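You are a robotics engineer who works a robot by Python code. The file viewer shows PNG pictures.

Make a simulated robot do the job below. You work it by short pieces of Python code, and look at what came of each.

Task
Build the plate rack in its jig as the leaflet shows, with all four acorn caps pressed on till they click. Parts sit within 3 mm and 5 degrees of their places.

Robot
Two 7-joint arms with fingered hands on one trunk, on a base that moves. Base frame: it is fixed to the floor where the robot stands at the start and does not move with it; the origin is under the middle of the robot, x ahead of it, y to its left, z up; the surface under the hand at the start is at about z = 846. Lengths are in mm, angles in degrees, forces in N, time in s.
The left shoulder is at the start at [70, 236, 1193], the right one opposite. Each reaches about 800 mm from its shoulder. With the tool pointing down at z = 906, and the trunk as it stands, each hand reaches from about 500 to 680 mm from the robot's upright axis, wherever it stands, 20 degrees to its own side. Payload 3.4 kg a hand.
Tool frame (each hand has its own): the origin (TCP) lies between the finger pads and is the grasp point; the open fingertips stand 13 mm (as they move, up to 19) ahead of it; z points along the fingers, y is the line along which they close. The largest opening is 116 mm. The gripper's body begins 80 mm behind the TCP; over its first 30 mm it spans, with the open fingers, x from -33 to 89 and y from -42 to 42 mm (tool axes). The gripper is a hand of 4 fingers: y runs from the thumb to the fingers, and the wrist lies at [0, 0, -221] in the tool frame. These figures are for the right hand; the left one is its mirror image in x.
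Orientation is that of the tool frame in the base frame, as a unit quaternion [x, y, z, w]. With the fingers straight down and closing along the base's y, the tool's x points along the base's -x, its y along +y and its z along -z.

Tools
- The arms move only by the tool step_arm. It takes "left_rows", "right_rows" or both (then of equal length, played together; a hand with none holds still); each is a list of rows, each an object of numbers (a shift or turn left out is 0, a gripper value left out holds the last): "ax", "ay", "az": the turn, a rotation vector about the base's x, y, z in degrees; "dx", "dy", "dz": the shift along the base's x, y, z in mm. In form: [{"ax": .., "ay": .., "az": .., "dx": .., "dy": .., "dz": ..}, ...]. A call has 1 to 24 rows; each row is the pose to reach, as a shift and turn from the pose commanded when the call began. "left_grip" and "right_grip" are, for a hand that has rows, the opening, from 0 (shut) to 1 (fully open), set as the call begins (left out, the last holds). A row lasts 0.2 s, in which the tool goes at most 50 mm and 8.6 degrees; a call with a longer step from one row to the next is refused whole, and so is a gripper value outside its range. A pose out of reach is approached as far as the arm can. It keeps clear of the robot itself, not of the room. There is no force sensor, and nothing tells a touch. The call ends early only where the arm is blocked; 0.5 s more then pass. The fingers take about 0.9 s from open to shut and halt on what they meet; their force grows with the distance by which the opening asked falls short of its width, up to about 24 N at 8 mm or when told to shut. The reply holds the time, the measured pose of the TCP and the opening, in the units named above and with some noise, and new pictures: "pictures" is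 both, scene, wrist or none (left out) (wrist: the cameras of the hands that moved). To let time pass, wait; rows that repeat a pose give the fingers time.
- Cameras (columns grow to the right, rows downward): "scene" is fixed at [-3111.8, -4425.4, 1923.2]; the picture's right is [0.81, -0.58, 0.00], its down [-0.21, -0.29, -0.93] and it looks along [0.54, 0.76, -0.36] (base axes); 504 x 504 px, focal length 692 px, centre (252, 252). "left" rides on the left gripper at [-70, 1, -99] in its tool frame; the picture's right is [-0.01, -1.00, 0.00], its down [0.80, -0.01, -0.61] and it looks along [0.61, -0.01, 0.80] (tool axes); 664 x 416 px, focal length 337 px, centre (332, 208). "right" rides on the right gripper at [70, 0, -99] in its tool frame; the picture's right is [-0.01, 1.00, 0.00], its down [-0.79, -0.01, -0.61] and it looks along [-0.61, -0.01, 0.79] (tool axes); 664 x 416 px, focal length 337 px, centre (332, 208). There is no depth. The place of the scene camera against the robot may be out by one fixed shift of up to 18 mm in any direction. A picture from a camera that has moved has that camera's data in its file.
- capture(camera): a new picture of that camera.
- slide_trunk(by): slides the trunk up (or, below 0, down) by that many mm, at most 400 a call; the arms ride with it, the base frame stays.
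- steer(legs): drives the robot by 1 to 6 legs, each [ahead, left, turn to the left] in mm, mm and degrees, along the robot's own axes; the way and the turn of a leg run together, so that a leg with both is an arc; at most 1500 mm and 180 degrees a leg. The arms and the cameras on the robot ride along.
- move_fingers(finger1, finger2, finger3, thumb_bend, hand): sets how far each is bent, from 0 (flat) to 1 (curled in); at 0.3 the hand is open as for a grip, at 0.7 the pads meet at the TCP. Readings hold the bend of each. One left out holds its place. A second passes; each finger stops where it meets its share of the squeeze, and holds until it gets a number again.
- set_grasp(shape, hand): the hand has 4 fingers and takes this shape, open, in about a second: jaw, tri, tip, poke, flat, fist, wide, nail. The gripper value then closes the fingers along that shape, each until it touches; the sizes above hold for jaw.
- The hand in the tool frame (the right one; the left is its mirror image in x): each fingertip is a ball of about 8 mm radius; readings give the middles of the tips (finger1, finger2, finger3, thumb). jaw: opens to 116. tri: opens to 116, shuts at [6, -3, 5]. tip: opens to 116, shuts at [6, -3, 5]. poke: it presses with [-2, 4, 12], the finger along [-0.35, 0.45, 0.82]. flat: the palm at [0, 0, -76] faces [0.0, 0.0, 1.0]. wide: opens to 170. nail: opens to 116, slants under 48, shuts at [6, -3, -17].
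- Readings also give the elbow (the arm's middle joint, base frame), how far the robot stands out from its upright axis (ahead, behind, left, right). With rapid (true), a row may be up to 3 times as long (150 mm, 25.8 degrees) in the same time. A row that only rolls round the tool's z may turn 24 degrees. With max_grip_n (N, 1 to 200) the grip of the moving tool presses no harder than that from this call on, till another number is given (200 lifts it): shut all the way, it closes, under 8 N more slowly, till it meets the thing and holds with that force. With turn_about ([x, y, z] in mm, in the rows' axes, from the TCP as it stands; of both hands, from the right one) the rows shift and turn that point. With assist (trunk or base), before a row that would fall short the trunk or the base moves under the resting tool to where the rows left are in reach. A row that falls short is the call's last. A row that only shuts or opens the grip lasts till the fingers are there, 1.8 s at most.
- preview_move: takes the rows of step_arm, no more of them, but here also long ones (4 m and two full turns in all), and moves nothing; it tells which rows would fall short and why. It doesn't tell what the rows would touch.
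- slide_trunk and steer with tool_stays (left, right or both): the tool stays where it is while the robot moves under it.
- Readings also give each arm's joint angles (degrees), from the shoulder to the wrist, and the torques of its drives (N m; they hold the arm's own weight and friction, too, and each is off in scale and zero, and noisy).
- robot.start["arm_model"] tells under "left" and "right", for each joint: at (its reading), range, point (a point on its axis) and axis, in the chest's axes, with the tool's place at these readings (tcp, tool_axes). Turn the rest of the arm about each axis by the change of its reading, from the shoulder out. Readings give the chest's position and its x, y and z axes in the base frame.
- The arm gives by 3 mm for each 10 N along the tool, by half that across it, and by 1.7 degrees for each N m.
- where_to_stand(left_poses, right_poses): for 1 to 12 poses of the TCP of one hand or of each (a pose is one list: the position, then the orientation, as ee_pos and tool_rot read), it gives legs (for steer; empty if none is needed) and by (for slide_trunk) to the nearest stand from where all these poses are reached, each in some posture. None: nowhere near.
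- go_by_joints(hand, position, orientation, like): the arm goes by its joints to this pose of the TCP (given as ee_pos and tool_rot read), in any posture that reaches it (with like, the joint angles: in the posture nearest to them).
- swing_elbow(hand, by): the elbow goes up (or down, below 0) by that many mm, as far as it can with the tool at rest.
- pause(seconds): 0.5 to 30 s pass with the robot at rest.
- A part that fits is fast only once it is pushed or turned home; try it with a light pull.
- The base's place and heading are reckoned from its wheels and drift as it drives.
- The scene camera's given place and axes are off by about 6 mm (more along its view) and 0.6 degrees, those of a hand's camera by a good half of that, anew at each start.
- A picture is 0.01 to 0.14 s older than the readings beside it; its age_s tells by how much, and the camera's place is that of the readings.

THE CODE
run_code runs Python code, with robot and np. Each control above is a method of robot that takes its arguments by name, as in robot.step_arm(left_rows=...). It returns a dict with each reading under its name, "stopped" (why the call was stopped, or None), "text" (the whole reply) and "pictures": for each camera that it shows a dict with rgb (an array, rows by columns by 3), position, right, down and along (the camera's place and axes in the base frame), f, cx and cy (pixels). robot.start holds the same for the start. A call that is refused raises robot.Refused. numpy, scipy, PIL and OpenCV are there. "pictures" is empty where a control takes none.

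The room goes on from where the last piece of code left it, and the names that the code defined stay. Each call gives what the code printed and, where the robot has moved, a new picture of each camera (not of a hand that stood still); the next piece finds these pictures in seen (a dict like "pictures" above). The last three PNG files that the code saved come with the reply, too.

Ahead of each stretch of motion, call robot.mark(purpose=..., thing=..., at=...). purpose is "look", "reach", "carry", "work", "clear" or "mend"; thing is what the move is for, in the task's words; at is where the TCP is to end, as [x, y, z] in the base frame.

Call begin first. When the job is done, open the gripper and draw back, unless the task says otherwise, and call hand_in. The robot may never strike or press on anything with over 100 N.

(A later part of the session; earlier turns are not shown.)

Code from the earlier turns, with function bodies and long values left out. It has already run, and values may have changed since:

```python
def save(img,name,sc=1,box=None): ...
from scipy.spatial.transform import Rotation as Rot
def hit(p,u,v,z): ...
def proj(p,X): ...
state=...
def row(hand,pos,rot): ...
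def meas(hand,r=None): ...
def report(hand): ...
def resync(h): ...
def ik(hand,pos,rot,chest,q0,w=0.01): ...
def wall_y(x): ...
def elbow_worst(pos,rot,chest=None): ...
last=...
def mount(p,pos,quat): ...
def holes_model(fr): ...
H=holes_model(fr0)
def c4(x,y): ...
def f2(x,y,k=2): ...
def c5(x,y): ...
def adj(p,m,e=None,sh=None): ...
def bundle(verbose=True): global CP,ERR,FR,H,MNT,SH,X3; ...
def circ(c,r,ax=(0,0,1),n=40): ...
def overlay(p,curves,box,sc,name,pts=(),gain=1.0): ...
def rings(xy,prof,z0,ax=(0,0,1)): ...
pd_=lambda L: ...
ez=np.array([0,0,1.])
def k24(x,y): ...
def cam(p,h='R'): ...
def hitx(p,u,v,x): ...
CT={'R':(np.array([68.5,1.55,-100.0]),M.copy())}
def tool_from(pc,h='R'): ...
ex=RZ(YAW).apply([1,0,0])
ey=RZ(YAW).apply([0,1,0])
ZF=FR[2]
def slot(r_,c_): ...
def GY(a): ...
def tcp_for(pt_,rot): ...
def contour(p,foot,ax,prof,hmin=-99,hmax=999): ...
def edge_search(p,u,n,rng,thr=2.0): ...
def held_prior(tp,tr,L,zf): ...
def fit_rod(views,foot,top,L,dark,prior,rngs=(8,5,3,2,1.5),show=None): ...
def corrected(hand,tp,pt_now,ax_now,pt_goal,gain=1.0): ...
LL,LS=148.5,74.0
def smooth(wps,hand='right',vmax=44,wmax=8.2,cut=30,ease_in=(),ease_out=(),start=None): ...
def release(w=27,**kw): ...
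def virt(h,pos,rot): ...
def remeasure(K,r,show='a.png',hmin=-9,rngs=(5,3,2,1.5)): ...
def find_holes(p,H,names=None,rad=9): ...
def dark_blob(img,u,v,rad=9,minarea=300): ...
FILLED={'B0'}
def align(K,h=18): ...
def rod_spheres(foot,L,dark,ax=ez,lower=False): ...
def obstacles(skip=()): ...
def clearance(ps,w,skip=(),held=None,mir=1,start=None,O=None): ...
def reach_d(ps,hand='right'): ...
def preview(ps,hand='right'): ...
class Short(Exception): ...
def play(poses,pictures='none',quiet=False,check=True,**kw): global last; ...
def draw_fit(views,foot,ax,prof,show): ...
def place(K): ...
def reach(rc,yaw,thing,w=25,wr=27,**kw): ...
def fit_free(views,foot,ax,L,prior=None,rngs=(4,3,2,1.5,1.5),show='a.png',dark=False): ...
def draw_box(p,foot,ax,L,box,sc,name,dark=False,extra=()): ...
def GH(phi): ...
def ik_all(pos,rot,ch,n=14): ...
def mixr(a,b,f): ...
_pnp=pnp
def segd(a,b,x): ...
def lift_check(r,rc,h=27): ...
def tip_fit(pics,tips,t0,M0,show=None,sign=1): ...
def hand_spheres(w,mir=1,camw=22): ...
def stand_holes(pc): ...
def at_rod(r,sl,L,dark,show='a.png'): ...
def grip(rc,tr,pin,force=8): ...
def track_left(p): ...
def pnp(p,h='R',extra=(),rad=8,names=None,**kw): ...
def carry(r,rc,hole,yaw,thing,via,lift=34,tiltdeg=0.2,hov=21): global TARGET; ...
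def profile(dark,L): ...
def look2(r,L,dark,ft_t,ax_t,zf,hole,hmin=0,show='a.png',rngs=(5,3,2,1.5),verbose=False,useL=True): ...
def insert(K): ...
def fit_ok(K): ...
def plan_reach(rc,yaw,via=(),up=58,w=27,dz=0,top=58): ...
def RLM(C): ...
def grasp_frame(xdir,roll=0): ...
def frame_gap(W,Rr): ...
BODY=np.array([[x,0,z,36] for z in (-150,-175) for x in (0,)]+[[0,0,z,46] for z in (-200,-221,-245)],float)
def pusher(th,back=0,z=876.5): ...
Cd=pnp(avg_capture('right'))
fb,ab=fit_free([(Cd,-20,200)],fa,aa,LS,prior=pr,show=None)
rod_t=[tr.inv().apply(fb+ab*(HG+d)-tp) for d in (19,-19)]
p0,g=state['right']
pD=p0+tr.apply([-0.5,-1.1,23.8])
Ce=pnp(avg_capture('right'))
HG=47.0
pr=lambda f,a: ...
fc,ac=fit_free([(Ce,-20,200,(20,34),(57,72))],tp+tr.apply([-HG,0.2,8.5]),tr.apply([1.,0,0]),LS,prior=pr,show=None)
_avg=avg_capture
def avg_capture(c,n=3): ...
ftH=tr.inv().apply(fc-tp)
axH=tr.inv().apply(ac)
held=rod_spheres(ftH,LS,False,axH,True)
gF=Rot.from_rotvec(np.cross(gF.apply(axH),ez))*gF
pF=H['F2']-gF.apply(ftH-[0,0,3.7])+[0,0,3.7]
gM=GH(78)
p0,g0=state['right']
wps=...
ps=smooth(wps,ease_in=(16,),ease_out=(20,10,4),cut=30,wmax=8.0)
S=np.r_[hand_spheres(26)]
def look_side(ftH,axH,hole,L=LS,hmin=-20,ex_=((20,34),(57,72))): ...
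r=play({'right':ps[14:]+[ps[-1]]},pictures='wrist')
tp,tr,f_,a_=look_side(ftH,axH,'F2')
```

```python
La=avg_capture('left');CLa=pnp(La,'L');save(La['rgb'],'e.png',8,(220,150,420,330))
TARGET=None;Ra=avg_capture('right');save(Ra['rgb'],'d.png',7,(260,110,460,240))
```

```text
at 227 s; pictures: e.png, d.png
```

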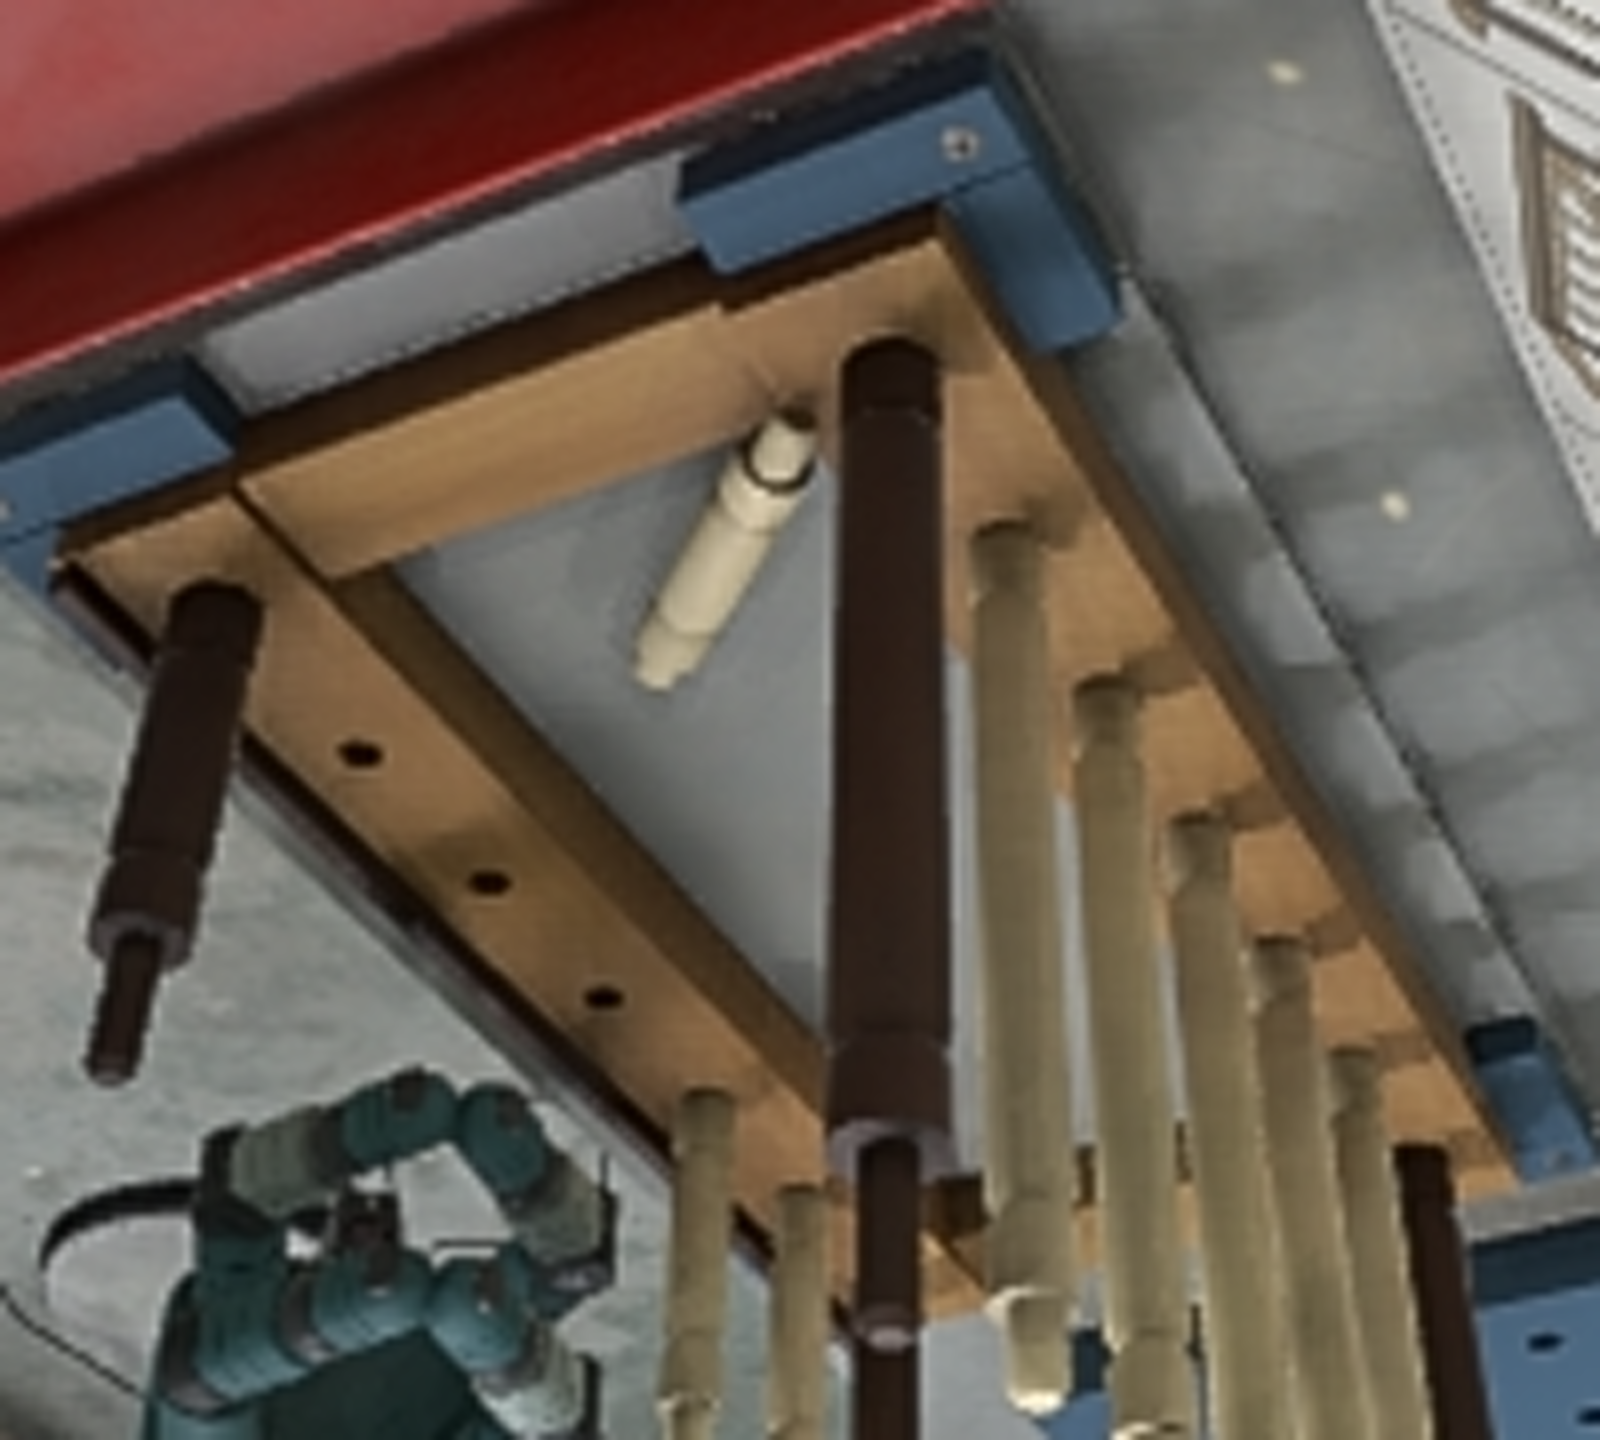

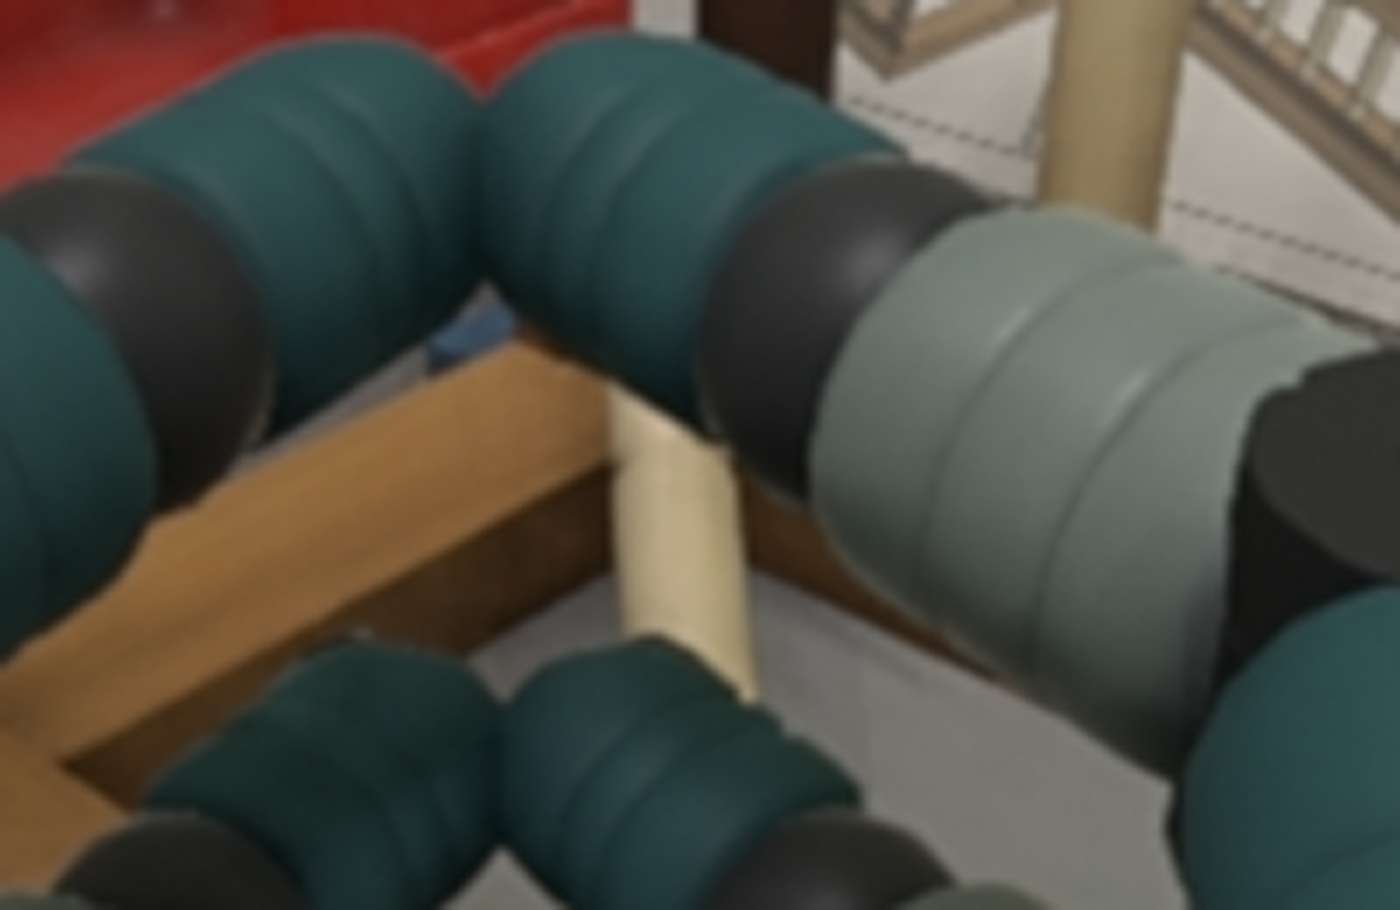

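```python
u=proj(cam(Ra),H['F2']);b=dark_blob(Ra['rgb'],u[0]+0.5,u[1]+4,12);Ca=_pnp(Ra,'R',extra=[(H['F2'],b[:2])]*4,names=['B0'],sp=2.5)
for z in (870,873,876):
    D_=hit(CLa,220+797/8,150+415/8,z);C_=hit(CLa,220+652/8,150+685/8,848.7);print(D_,C_,np.linalg.norm(D_-C_))
D_=hit(CLa,220+797/8,150+415/8,873);u_=(C_-D_)/np.linalg.norm(C_-D_)
pr=lambda f,a:np.array([((f+88.5*a)[2]-848.7)/0.7])
fa,aa=fit_free([(CLa,-20,200),(Ca,8,48)],D_+u_*14.5,u_,LS,prior=pr,show=None,rngs=(3,2,1.5,1.5));print(fa,aa*100,fa+aa*LS,np.degrees(np.arctan2(aa[1],aa[0])))
draw_box(Ca,fa,aa,LS,(310,130,400,250),7,'d.png');draw_box(CLa,fa,aa,LS,(285,190,340,245),14,'e.png')
for z in (862,863.5): print('cross member inner edge',hit(CP['L2'],140+258/4,170/4,z),hit(CP['L2'],140+309/4,569/4,z),hit(CP['L0'],580/2,157/2,z),hit(CP['L0'],584/2,327/2,z))
print('back inner edge',hit(CP['L2'],140+700/4,188/4,ZF),'front',hit(CP['L2'],140+700/4,587/4,ZF))
```

```text
pnp [] e [1.22, 1.14, 1.32, 0.01, -0.01, -0.0] res [0.0, 0.0, 0.0, 0.0]
[377.1 -28.  870. ] [303.6 -99.6 848.7] 104.79567180448333
[378.6 -25.4 873. ] [303.6 -99.6 848.7] 108.19983505574352
[380.1 -22.9 876. ] [303.6 -99.6 848.7] 111.65780631928445
[367.9 -37.3 868.2] [-70.6 -67.5 -21.4] [315.7 -87.2 852.3] -136.29033945820206
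cross member inner edge [373.2 -35.8 862. ] [274.9 -32.5 862. ] [372.  -36.2 862. ] [274.6 -32.4 862. ]
cross member inner edge [373.3 -36.3 863.5] [275.4 -33.  863.5] [372.4 -36.4 863.5] [275.4 -32.6 863.5]
back inner edge [ 370.6 -141.1  866. ] front [ 272.2 -139.6  866. ]
at 227 s; pictures: d.png, e.png
```

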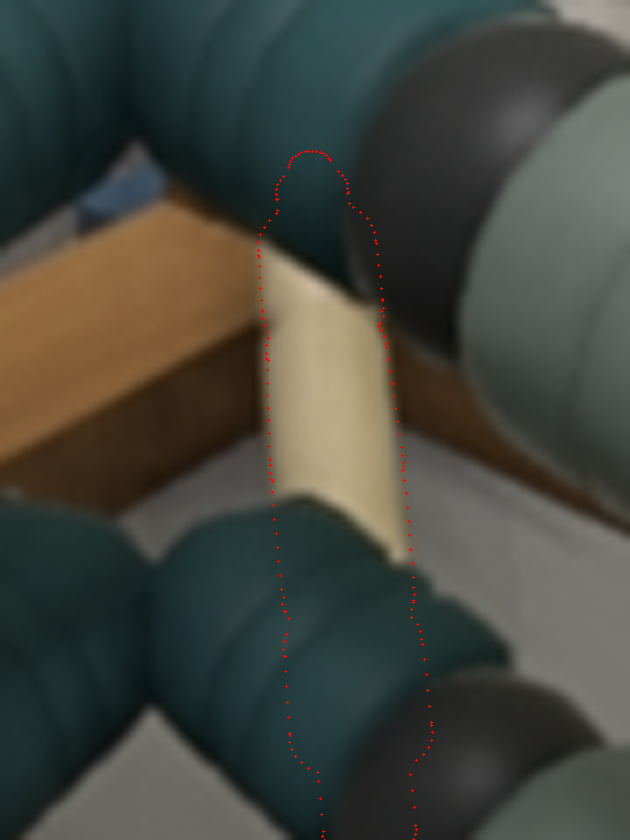

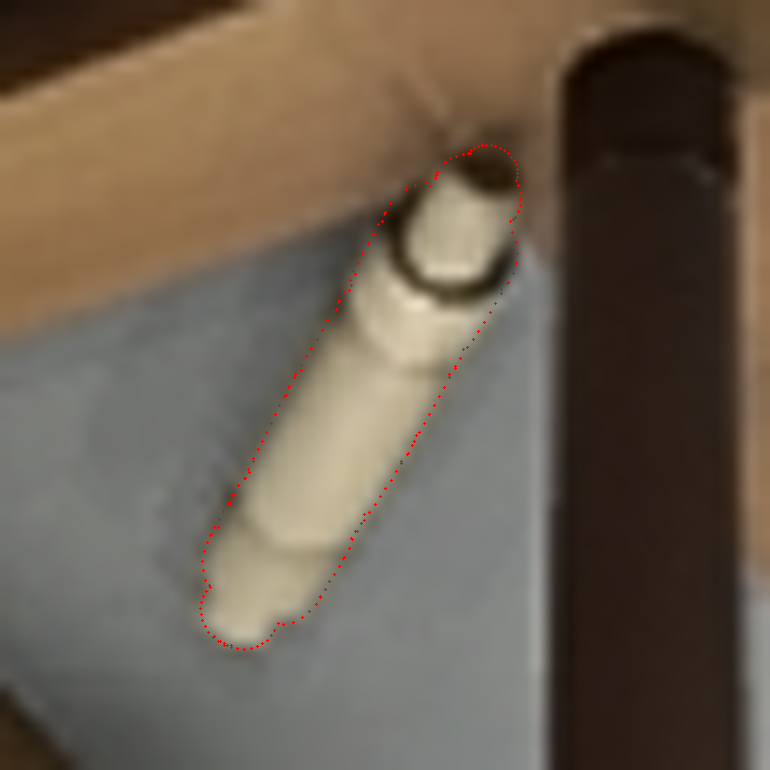

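```python
def frame_gap(W,Rr):
    c=np.array([FR[0],FR[1],0]);x=(W-c)@ex;y=(W-c)@ey;z=W[:,2];out=[]
    for v,x0,x1,top in ((x,-90,-49.5,ZF),(x,49.5,90,ZF),(x,-91,-84,ZF+7),(y,138,168,863.5),(x,-100,100,845)):
        out.append((np.hypot(np.maximum(np.maximum(x0-v,v-x1),0),np.maximum(z-top,0))-Rr).min())
    return np.round(out,1).tolist()
for hc in (45,47,49):
    gP=grasp_frame(aa);pG=fa+aa*hc-gP.apply([-1.3,0.3,7.2]);S=hand_spheres(21)
    print(hc,pG,frame_gap(pG+gP.apply(S[:,:3]),S[:,3]),clearance([(pG-gP.apply([0,0,40]),gP),(pG,gP)],21,held=BODY))
hc=47;pG=fa+aa*hc-gP.apply([-1.3,0.3,7.2])
p0,g0=state['right'];pT=np.array([305,-95,1060.])
seg1=smooth([(p0+[4,4,45],g0),(p0+[16,16,85],mixr(g0,gM,0.3)),(np.array([305,-75,1068.]),gM),(pT,GY(258))],ease_in=(15,),cut=30,wmax=8.2)
seg2=[(pT,GY(a)) for a in np.linspace(258,74,9)[1:]]
seg3=smooth([(pG-gP.apply([0,0,75]),gP),(pG-gP.apply([0,0,22]),gP)],start=seg2[-1],ease_out=(20,8))
print(len(seg1),len(seg2),len(seg3),reach_d(seg1+seg2+seg3),clearance(seg1+seg2+seg3,21,held=BODY,start=state['right']),preview(seg1+seg2+seg3))
```

```text
45 [334.3 -69.8 865.3] [13.9, -0.7, 37.8, -2.2, -0.3] (3.9, 'B1', [334.0, -70.0, 865.0])
47 [332.9 -71.2 864.9] [12.6, 0.5, 36.4, -1.1, -0.7] (5.9, 'B1', [333.0, -71.0, 865.0])
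49 [331.5 -72.5 864.4] [11.3, 1.7, 35.0, 0.1, -1.1] (7.8, 'B1', [331.0, -73.0, 864.0])
17 8 7 (239, 435) (10.6, 'B1', [329.0, -74.0, 886.0]) True
at 227 s; pictures: scene
```

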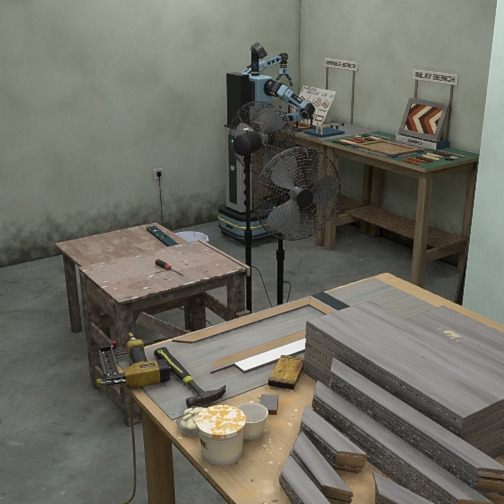

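```python
robot.mark(purpose='mend',thing='fallen short spindle',at=pG.tolist())
r=play({'right':seg1},right_grip=21/116);r=play({'right':seg2+seg3+[seg3[-1]]},pictures='wrist')
Cd=pnp(avg_capture('right'));CLa=pnp(avg_capture('left'),'L');tp,tr=tool_from(Cd);print(tp-state['right'][0])
pr=lambda f,a:np.r_[(f-fa)/1.0,(f+a*LS-fa-aa*LS)/1.0]
fb,ab=fit_free([(Cd,-20,200)],fa,aa,LS,prior=pr,show=None);print(fb,ab*100)
rod_t=[tr.inv().apply(fb+ab*(hc+d)-tp) for d in (19,-19)];print('rod at x=+-19 in tool',rod_t)
draw_box(Cd,fb,ab,LS,(200,0,470,300),3,'d.png')
```

```text
right pos [ 304.2  -91.8 1059.9] err [-0.8  3.2 -0.1] roterr [-0.07, 0.09, 0.35] w 22.0 J [99.8, 8.0, -83.6, 94.4, -79.6, 96.9, -79.1] stop None
right hand would fall short: row 8, 9, 10, 11, 12, 13, 14, 15, 16 (row 8: joint 7 at its end (1 is at the shoulder); short by 2.0 mm and 82.0 degrees; another posture of the arm reaches the last pose; with assist the robot looks for a place from which the rows are in reach)
right fingertips at the last pose, as now bent (base frame): [[304.0, -73.0, 877.0], [331.0, -47.0, 885.0], [357.0, -74.0, 885.0], [330.0, -99.0, 878.0]]
Traceback (most recent call last):
  File "code91", line 3, in <module>
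    r=play({'right':seg1},right_grip=21/116);r=play({'right':seg2+seg3+[seg3[-1]]},pictures='wrist')
                                               ~~~~^^^^^^^^^^^^^^^^^^^^^^^^^^^^^^^^^^^^^^^^^^^^^^^^^
  File "code37", line 16, in play
    for h,v in poses.items(): assert preview(v,h)
                                     ~~~~~~~^^^^^
AssertionError
at 231 s; pictures: scene, right
```

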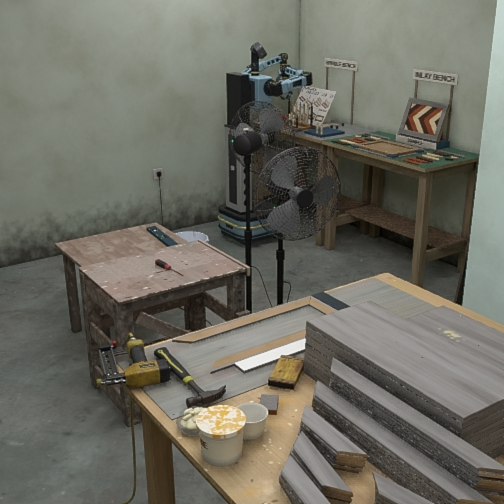

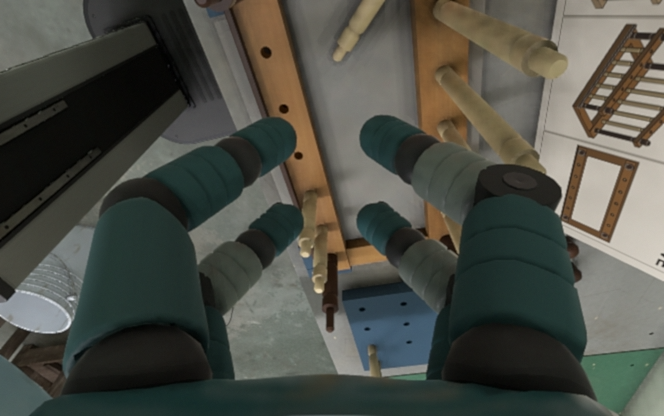

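```python
def rows(hand,ps):
    out=[];prev=np.zeros(3)
    for p,q in ps:
        d=row(hand,p,q);a=np.array([d['ax'],d['ay'],d['az']]);n=np.linalg.norm(a)
        if n>1e-6:
            b=a*(n-360)/n
            if np.linalg.norm(b-prev)<np.linalg.norm(a-prev): a=b
        d.update(ax=float(a[0]),ay=float(a[1]),az=float(a[2]));prev=a;out.append(d)
    return out
def preview(ps,hand='right'):
    R_=rows(hand,ps);k=R_ if len(R_)<=24 else R_[1::2]+[R_[-1]]
    t=robot.preview_move(**{hand+'_rows':k[:24]})['text']
    ok=t.startswith('every row is in reach')
    if not ok: print(t)
    return ok
def play(poses,pictures='none',quiet=False,check=True,**kw):
    global last
    N=len(next(iter(poses.values())))
    for i in range(0,N,24):
        if check and N>3:
            for h,v in poses.items(): assert preview(v[i:i+24],h)
        a={h+'_rows':rows(h,v[i:i+24]) for h,v in poses.items()}
        k=dict(kw) if i==0 else {}
        last=robot.step_arm(pictures=pictures if i+24>=N else 'none',**a,**k)
        for h,v in poses.items(): state[h]=(np.array(v[i:i+24][-1][0],float),v[i:i+24][-1][1])
        if last['stopped'] or 'out of reach' in last['text']:
            print('STOPPED',last['text'])
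            for h in poses: resync(h)
            raise Short()
    if not quiet:
        for h in poses: report(h)
    return last
r=play({'right':seg2+seg3+[seg3[-1]]},pictures='wrist')
Cd=pnp(avg_capture('right'));CLa=pnp(avg_capture('left'),'L');tp,tr=tool_from(Cd);print(tp-state['right'][0])
pr=lambda f,a:np.r_[(f-fa)/1.0,(f+a*LS-fa-aa*LS)/1.0]
fb,ab=fit_free([(Cd,-20,200)],fa,aa,LS,prior=pr,show=None);print(fb,ab*100)
rod_t=[tr.inv().apply(fb+ab*(hc+d)-tp) for d in (19,-19)];print('rod at x=+-19 in tool',rod_t)
draw_box(Cd,fb,ab,LS,(200,0,470,300),3,'d.png')
```

```text
right pos [333.6 -71.1 885.6] err [ 4.1  3.3 -0.8] roterr [-0.11, -0.05, -0.03] w 22.0 J [99.9, 5.1, -114.5, 98.0, -93.4, 57.3, 140.5] stop None
no holes
[0.5 3.7 0. ]
[367.2 -35.2 869.8] [-70.2 -67.  -24. ]
rod at x=+-19 in tool [array([19.2, -0. , 29. ]), array([-18.8,  -0.1,  28. ])]
at 235 s; pictures: scene, right, d.png
```

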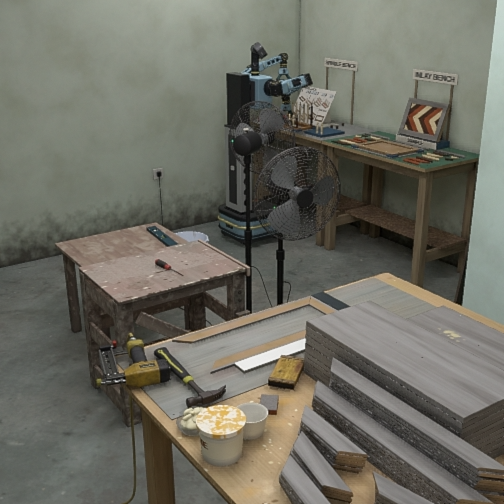

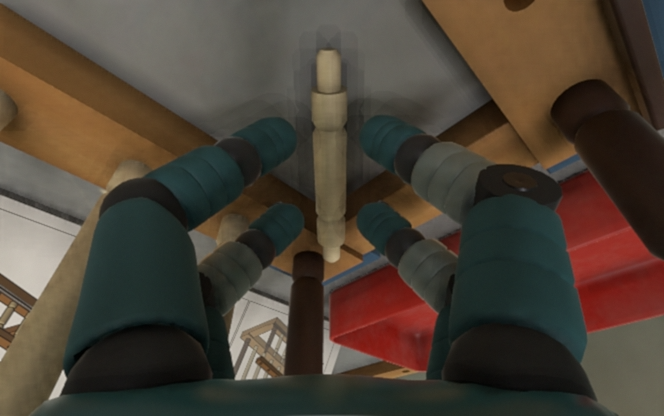

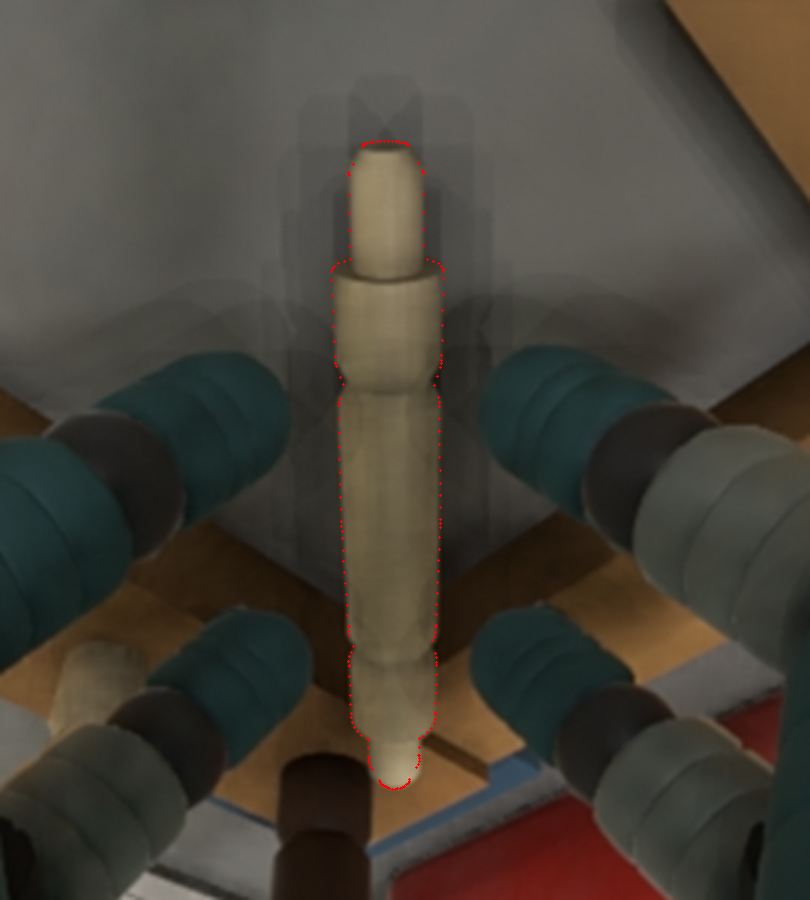

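```python
def rod_in_tool(ft0,ax0,L=LS,ex_=(),show='d.png'):
    """held or nearby rod measured in the tool frame alone"""
    p=avg_capture('right');t,M_=CT['R'];pt=dict(rgb=p['rgb'],position=t,right=M_[:,0],down=M_[:,1],along=M_[:,2],f=337.2,cx=332,cy=208)
    pr=lambda f,a:np.r_[(f-ft0)/3,(a-ax0)*L/3]
    f,a=fit_free([(pt,-20,200,*ex_)],ft0,ax0,L,prior=pr,show=None)
    print('foot',f,'at pairs',[f+a*(x-f[0])/a[0] for x in (17.7,-20.3)])
    if show: draw_box(pt,f,a,L,(230,30,440,320),3,show)
    return f,a
p0,g=state['right'];pD=p0+tr.apply([0,-0.3,20.5])
r=play({'right':[(p0+(pD-p0)*f,g) for f in (0.4,0.7,0.9,1,1)]},pictures='wrist');print(r['right_fingertips'])
f1,a1=rod_in_tool(np.array([-48.,0,8]),np.array([1.,0,0]))
```

```text
right pos [332.4 -69.1 865.3] err [-0.5  2.5 -1. ] roterr [-0.17, 0.04, 0.22] w 22.0 J [97.8, 4.0, -116.1, 96.6, -95.5, 55.8, 141.3] stop None
[[19.6, 18.5, 5.0], [-19.1, 17.7, 4.8], [-19.2, -19.8, 4.4], [18.4, -19.0, 4.2]]
foot [-50.2  -1.5   9.1] at pairs [array([17.7, -1.4, 12. ]), array([-20.3,  -1.4,  10.4])]
at 236 s; pictures: scene, right, d.png
```

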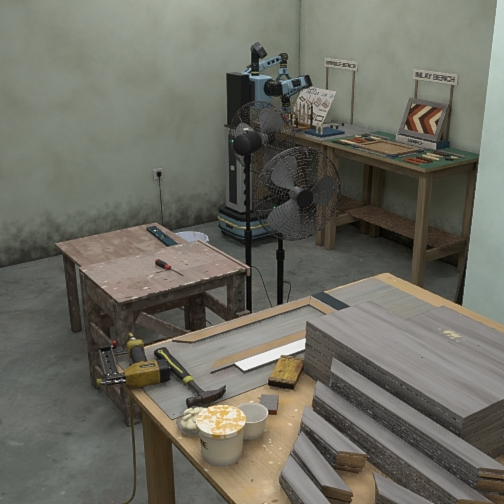

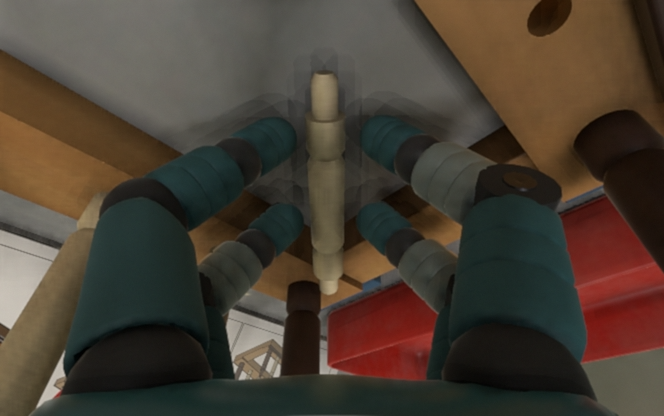

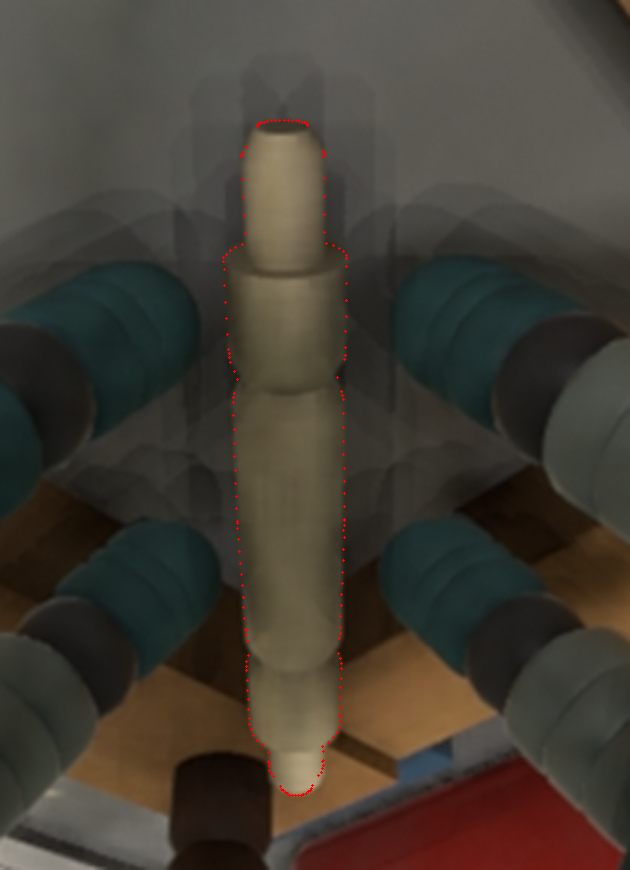

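```python
p0,g=state['right'];pD=p0+g.apply([-0.5,-1.5,3.6])
r=play({'right':[(pD,g)]*2},pictures='wrist');print(r['right_fingertips'],r['right_joint torques'])
f1,a1=rod_in_tool(f1-[0,0,3],a1,show=None)
r=play({'right':[(pD,g)]*3},right_grip=0.0,max_grip_n=3,pictures='wrist');print(r['right_fingertips'])
r=play({'right':[(pD-g.apply([0,0,z]),g) for z in (5,13,22)]},pictures='wrist');print(r['right_fingertips'])
f2,a2=rod_in_tool(f1,a1,ex_=((23,37),(61,75)))
```

```text
right pos [333.4 -69.7 862.3] err [-1.4  2.1 -0.6] roterr [-0.02, -0.01, 0.08] w 22.2 J [97.4, 3.9, -116.2, 95.9, -95.4, 55.6, 140.8] stop None
[[19.8, 18.1, 3.9], [-19.1, 17.7, 4.8], [-19.2, -19.8, 4.4], [18.4, -19.0, 4.2]] [13.98, 0.94, 5.25, -0.24, -0.19, 0.09, 0.03]
foot [-52.1  -1.1   8.4] at pairs [array([17.7, -1. , 12.4]), array([-20.3,  -1. ,  10.2])]
right pos [333.8 -69.3 862.3] err [-1.   2.5 -0.6] roterr [-0.15, 0.06, -0.03] w 10.5 J [97.3, 3.9, -116.1, 95.9, -95.4, 55.6, 140.7] stop None
[[18.8, 14.2, 4.3], [-19.0, 11.9, 4.4], [-18.3, -12.6, 4.8], [16.9, -13.4, 3.7]]
right pos [331.4 -74.4 885.6] err [-0.   0.7  1.2] roterr [-0.11, -0.05, -0.03] w 10.0 J [100.3, 5.3, -115.2, 98.8, -93.6, 56.5, 141.1] stop None
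[[18.8, 14.2, 4.3], [-19.0, 11.9, 4.4], [-18.3, -12.6, 4.8], [18.3, -13.3, 4.6]]
foot [-51.7  -0.7   8.3] at pairs [array([17.7,  0.7, 12.3]), array([-20.3,  -0. ,  10.1])]
at 239 s; pictures: scene, right, d.png
```

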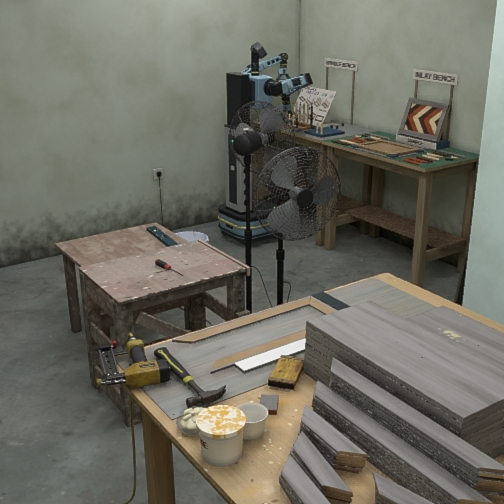

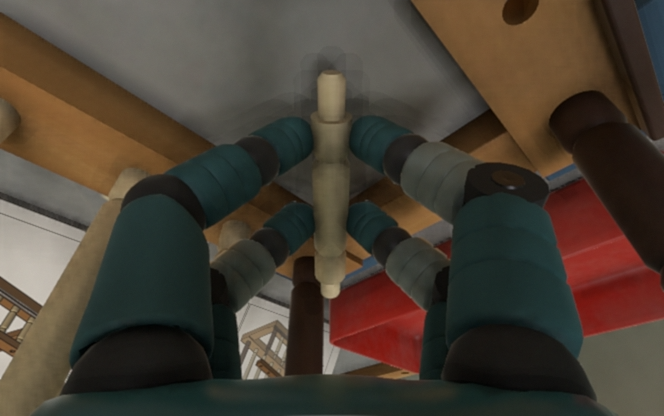

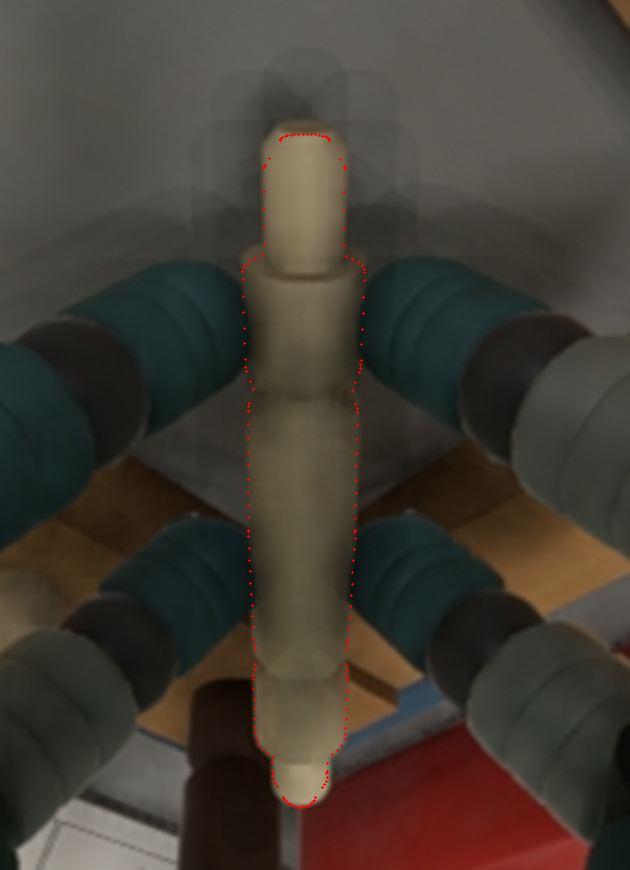

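```python
f2,a2=rod_in_tool(np.array([-51.3,-0.5,6.5]),np.array([1,0.015,0.02]),ex_=((23,37),(61,75)),show='e.png')
ref_crop=avg_capture('right')['rgb']
p0,g0=state['right'];pT=np.array([305,-95,1045.])
s1=smooth([(p0-g0.apply([0,0,45]),g0),(pT,GY(66))],ease_in=(20,),cut=30)
s2=[(pT,GY(a)) for a in np.linspace(66,256,9)[1:]]
print(clearance(s1+s2,10,held=np.r_[rod_spheres(f2,LS,False,a2,True),BODY],start=state['right']))
robot.mark(purpose='mend',thing='fallen short spindle',at=pF.tolist())
r=play({'right':s1+s2},pictures='wrist');print(r['right_fingertips'])
f3,a3=rod_in_tool(f2,a2,ex_=((23,37),(61,75)))
```

```text
foot [-51.2  -0.7   7.8] at pairs [array([17.7,  0.7, 10.7]), array([-20.3,  -0.1,   9.1])]
(4.6, 'B0', [331.0, -76.0, 889.0])
right pos [ 305.5  -94.1 1045.2] err [0.5 0.9 0.2] roterr [-0.16, 0.02, -0.1] w 9.5 J [99.6, 8.3, -86.0, 95.2, -80.2, 94.5, -76.6] stop None
[[18.8, 14.2, 4.3], [-19.0, 11.9, 4.4], [-18.3, -12.6, 4.8], [18.3, -13.3, 4.6]]
foot [-50.3  -0.5   6.4] at pairs [array([17.7,  0.7, 11.1]), array([-20.3,   0. ,   8.5])]
at 242 s; pictures: scene, right, e.png, d.png
```

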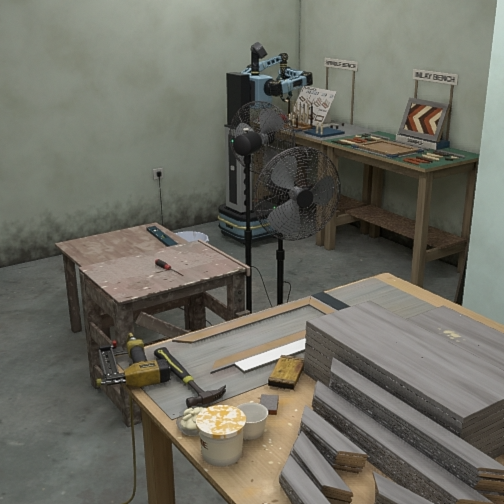

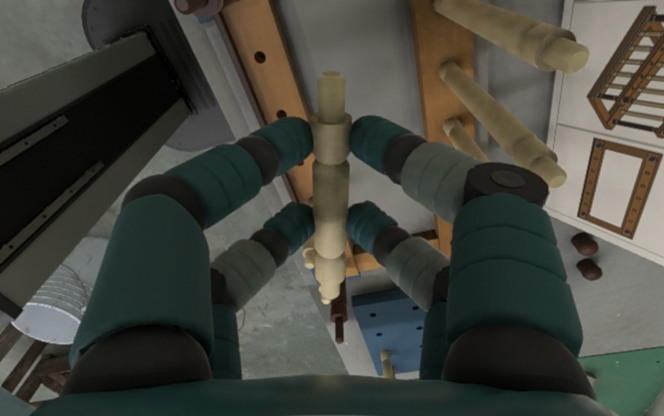

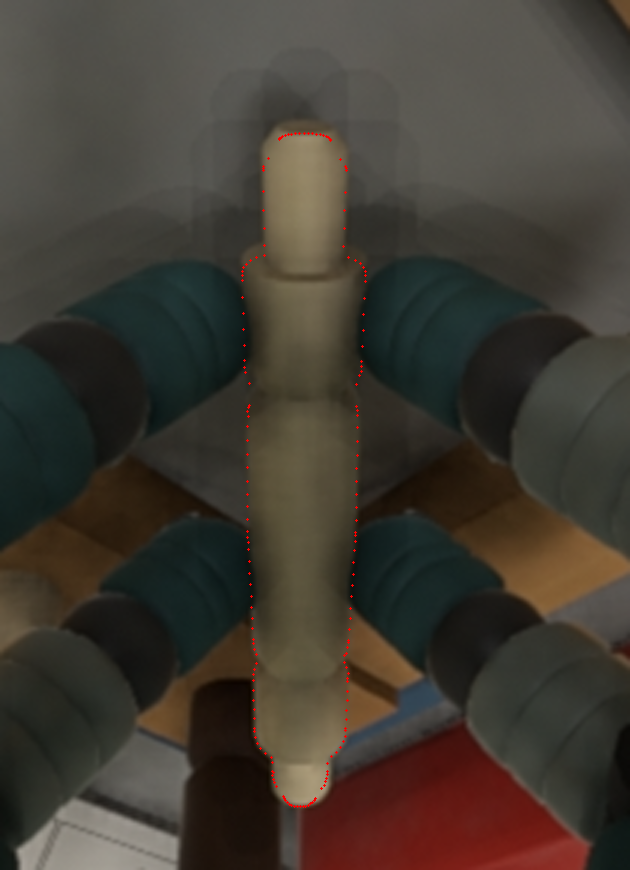

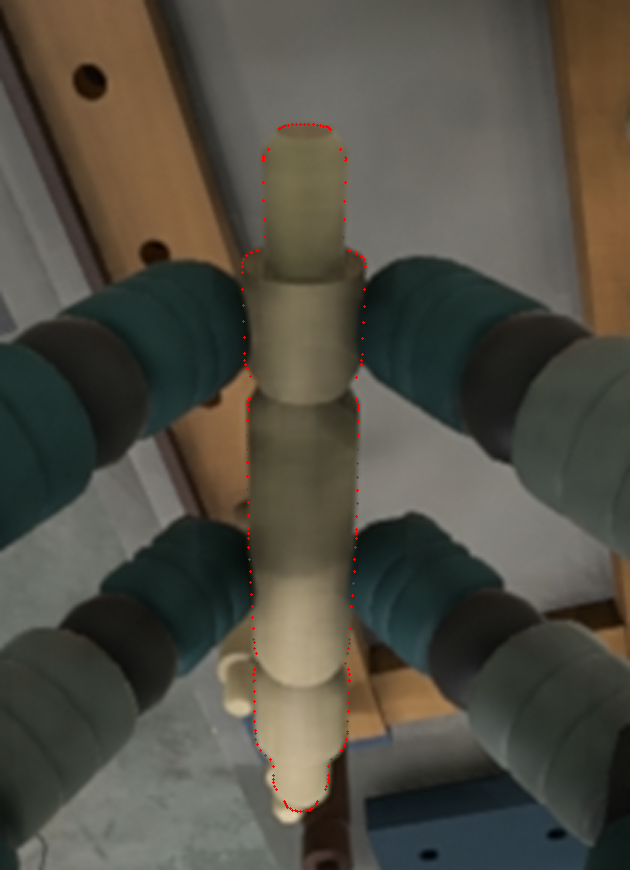

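```python
ftH=np.array([-50.6,-0.5,6.0]);axH=np.array([1,0.018,0.03]);axH/=np.linalg.norm(axH);HG=50.0;TARGET='F2'
held=rod_spheres(ftH,LS,False,axH,True)
gF=GH(43);gF=Rot.from_rotvec(np.cross(gF.apply(axH),ez))*gF
pF=H['F2']-gF.apply(ftH-[0,0,3.7])+[0,0,2.5]
wps=[(np.array([305,-75,1065.]),gM),(pF+[12,12,95],mixr(gM,gF,0.85)),(pF+[0,0,55],gF),(pF+[0,0,23],gF)]
ps=smooth(wps,ease_in=(),ease_out=(20,10,4),cut=30,wmax=8.3)
print(len(ps),reach_d(ps),clearance(ps,12,held=np.r_[held,BODY],start=state['right']))
r=play({'right':ps+[ps[-1]]},pictures='wrist');print(r['right_fingertips'])
def look_side(ftH,axH,hole,L=LS,hmin=-20,ex_=((23,37),(61,75)),rim=None):
    pr=avg_capture('right');pc=cam(pr);lm=[]
    if hole not in FILLED:
        X=H[hole];c=proj(pc,X);u=proj(pc,circ(X,4.4,n=72))[:-1];n=u-c;n/=np.linalg.norm(n,axis=1)[:,None];d=np.zeros(2) if rim is None else np.array(rim,float)
        for rng in (6,3,1.5):
            off,w,co,ci=edge_search(pc,u+d,n,rng);k=(n[:,1]>-0.1)&(w>0.3)&(ci[:,0]<0.7*co[:,0])
            if k.sum()>=12: d=d+np.linalg.lstsq(n[k],off[k],rcond=None)[0]
        print('rim',d,k.sum());lm=[(X,c+d)]*4*int(k.sum()>=12)
    C=pnp(pr,extra=lm,sp=2);CL=pnp(avg_capture('left'),'L');tp,tr=tool_from(C)
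    def prior(f,a):
        ft=tr.inv().apply(f-tp);m=tr.inv().apply(f+a*HG-tp)
        return np.r_[(ft[0]-ftH[0])/1.0,(m[2]-(ftH+axH*HG)[2])/1.5]
    f_,a_=fit_free([(C,hmin,200,*ex_),(CL,hmin,20)],tp+tr.apply(ftH),tr.apply(axH),L,prior=prior,show=None,rngs=(3,2,1.5,1.5))
    draw_box(C,f_,a_,L,(250,50,410,390),3,'d.png',extra=[(circ(H[k],4.5),(0,255,0)) for k in H])
    u=proj(CL,H[hole]).astype(int);draw_box(CL,f_,a_,L,(u[0]-30,u[1]-25,u[0]+35,u[1]+65),9,'e.png',extra=[(circ(H[k],4.5),(0,255,0)) for k in H])
    print('tcp err',tp-state['right'][0],'foot-hole',f_-H[hole],'tip-hole',f_-14.5*a_-H[hole],'tilt',np.degrees(a_[:2]),'foot in tool',tr.inv().apply(f_-tp))
    return tp,tr,f_,a_
tp,tr,f_,a_=look_side(ftH,axH,'F2',rim=(0,2))
```

```text
19 (245, 408) (14.4, 'F4', [248.0, -124.0, 956.0])
right pos [ 248.  -125.2  941.5] err [-0.4 -0.9 -0.5] roterr [0.05, -0.12, -0.03] w 9.4 J [51.6, 43.3, -120.7, 131.4, -71.6, -65.0, -162.5] stop None
[[18.8, 14.2, 4.3], [-19.0, 11.9, 4.4], [-18.3, -12.6, 4.8], [17.8, -12.2, 4.7]]
rim [0.5 4.2] 38
pnp [] e [0.93, 1.24, 1.23, 0.02, -0.02, 0.0] res [0.0, 0.0, 0.0, 0.0]
tcp err [-3.8 -1.7 -2.2] foot-hole [-1.1  1.  23.1] tip-hole [-1.5  0.5  8.6] tilt [1.6 1.7] foot in tool [-50.8  -0.6   6.1]
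at 246 s; pictures: scene, right, d.png, e.png
```

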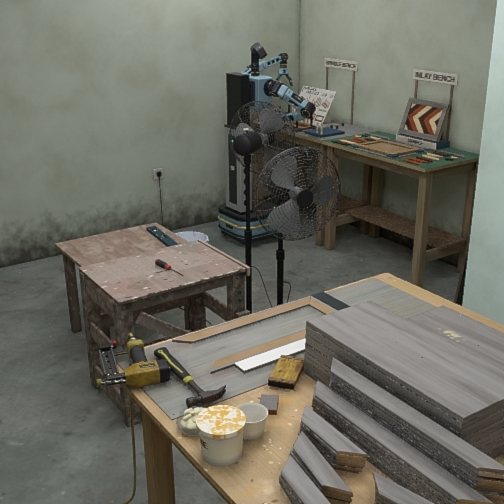

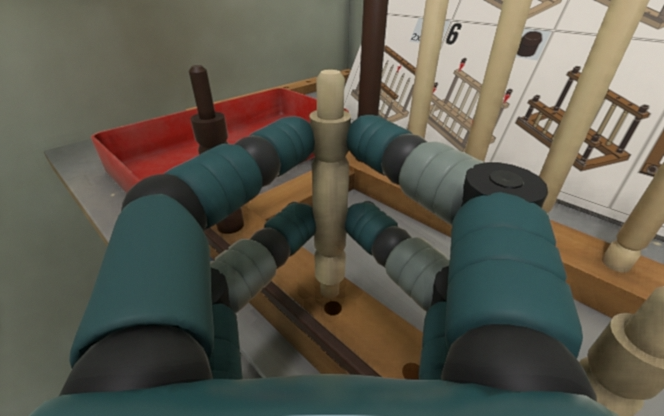

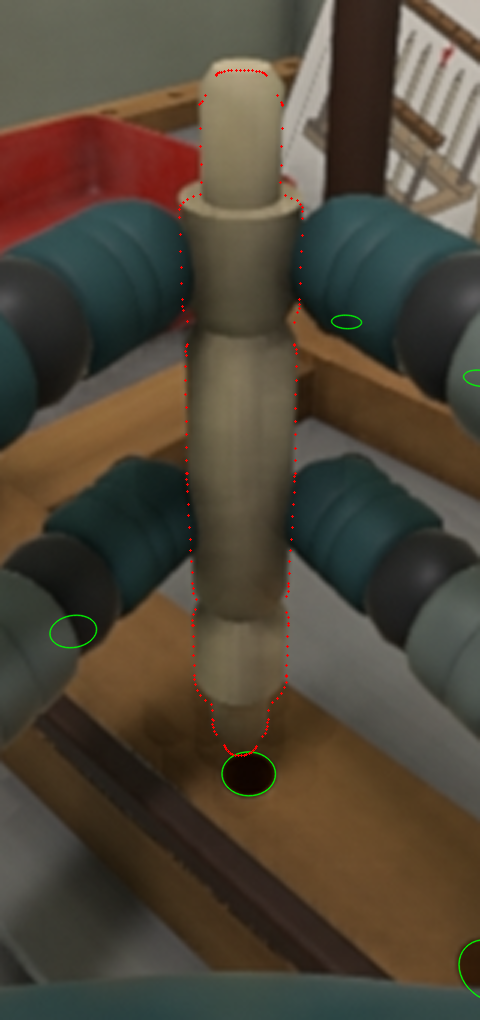

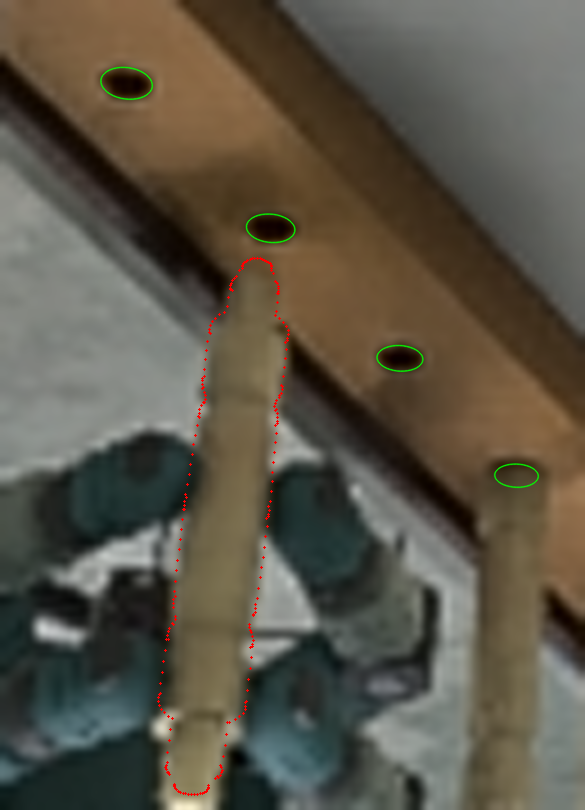

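```python
ftH=tr.inv().apply(f_-tp);axH=tr.inv().apply(a_)
p1,g1=corrected('right',tp,f_-14.5*a_,a_,H['F2']+[0,0,2.5],0.5)
r=play({'right':[(p1+[0,0,2],g1),(p1,g1),(p1,g1)]},pictures='wrist')
tp,tr,f_,a_=look_side(ftH,axH,'F2',rim=(0,4))
```

```text
right pos [ 248.  -126.1  935.1] err [-1.  -0.3 -0.6] roterr [0.05, 0.05, 0.09] w 9.4 J [50.9, 42.9, -121.0, 129.3, -74.1, -65.3, -160.1] stop None
rim [3.7 4.8] 38
pnp [] e [0.16, 2.63, 1.21, 0.02, -0.01, 0.01] res [0.0, 0.0, 0.0, 0.0]
tcp err [-3.7 -2.6 -1.8] foot-hole [ 0.3 -0.5 18.7] tip-hole [ 0.1 -0.6  4.2] tilt [0.9 0.6] foot in tool [-49.6  -0.6   6.4]
at 247 s; pictures: scene, right, d.png, e.png
```

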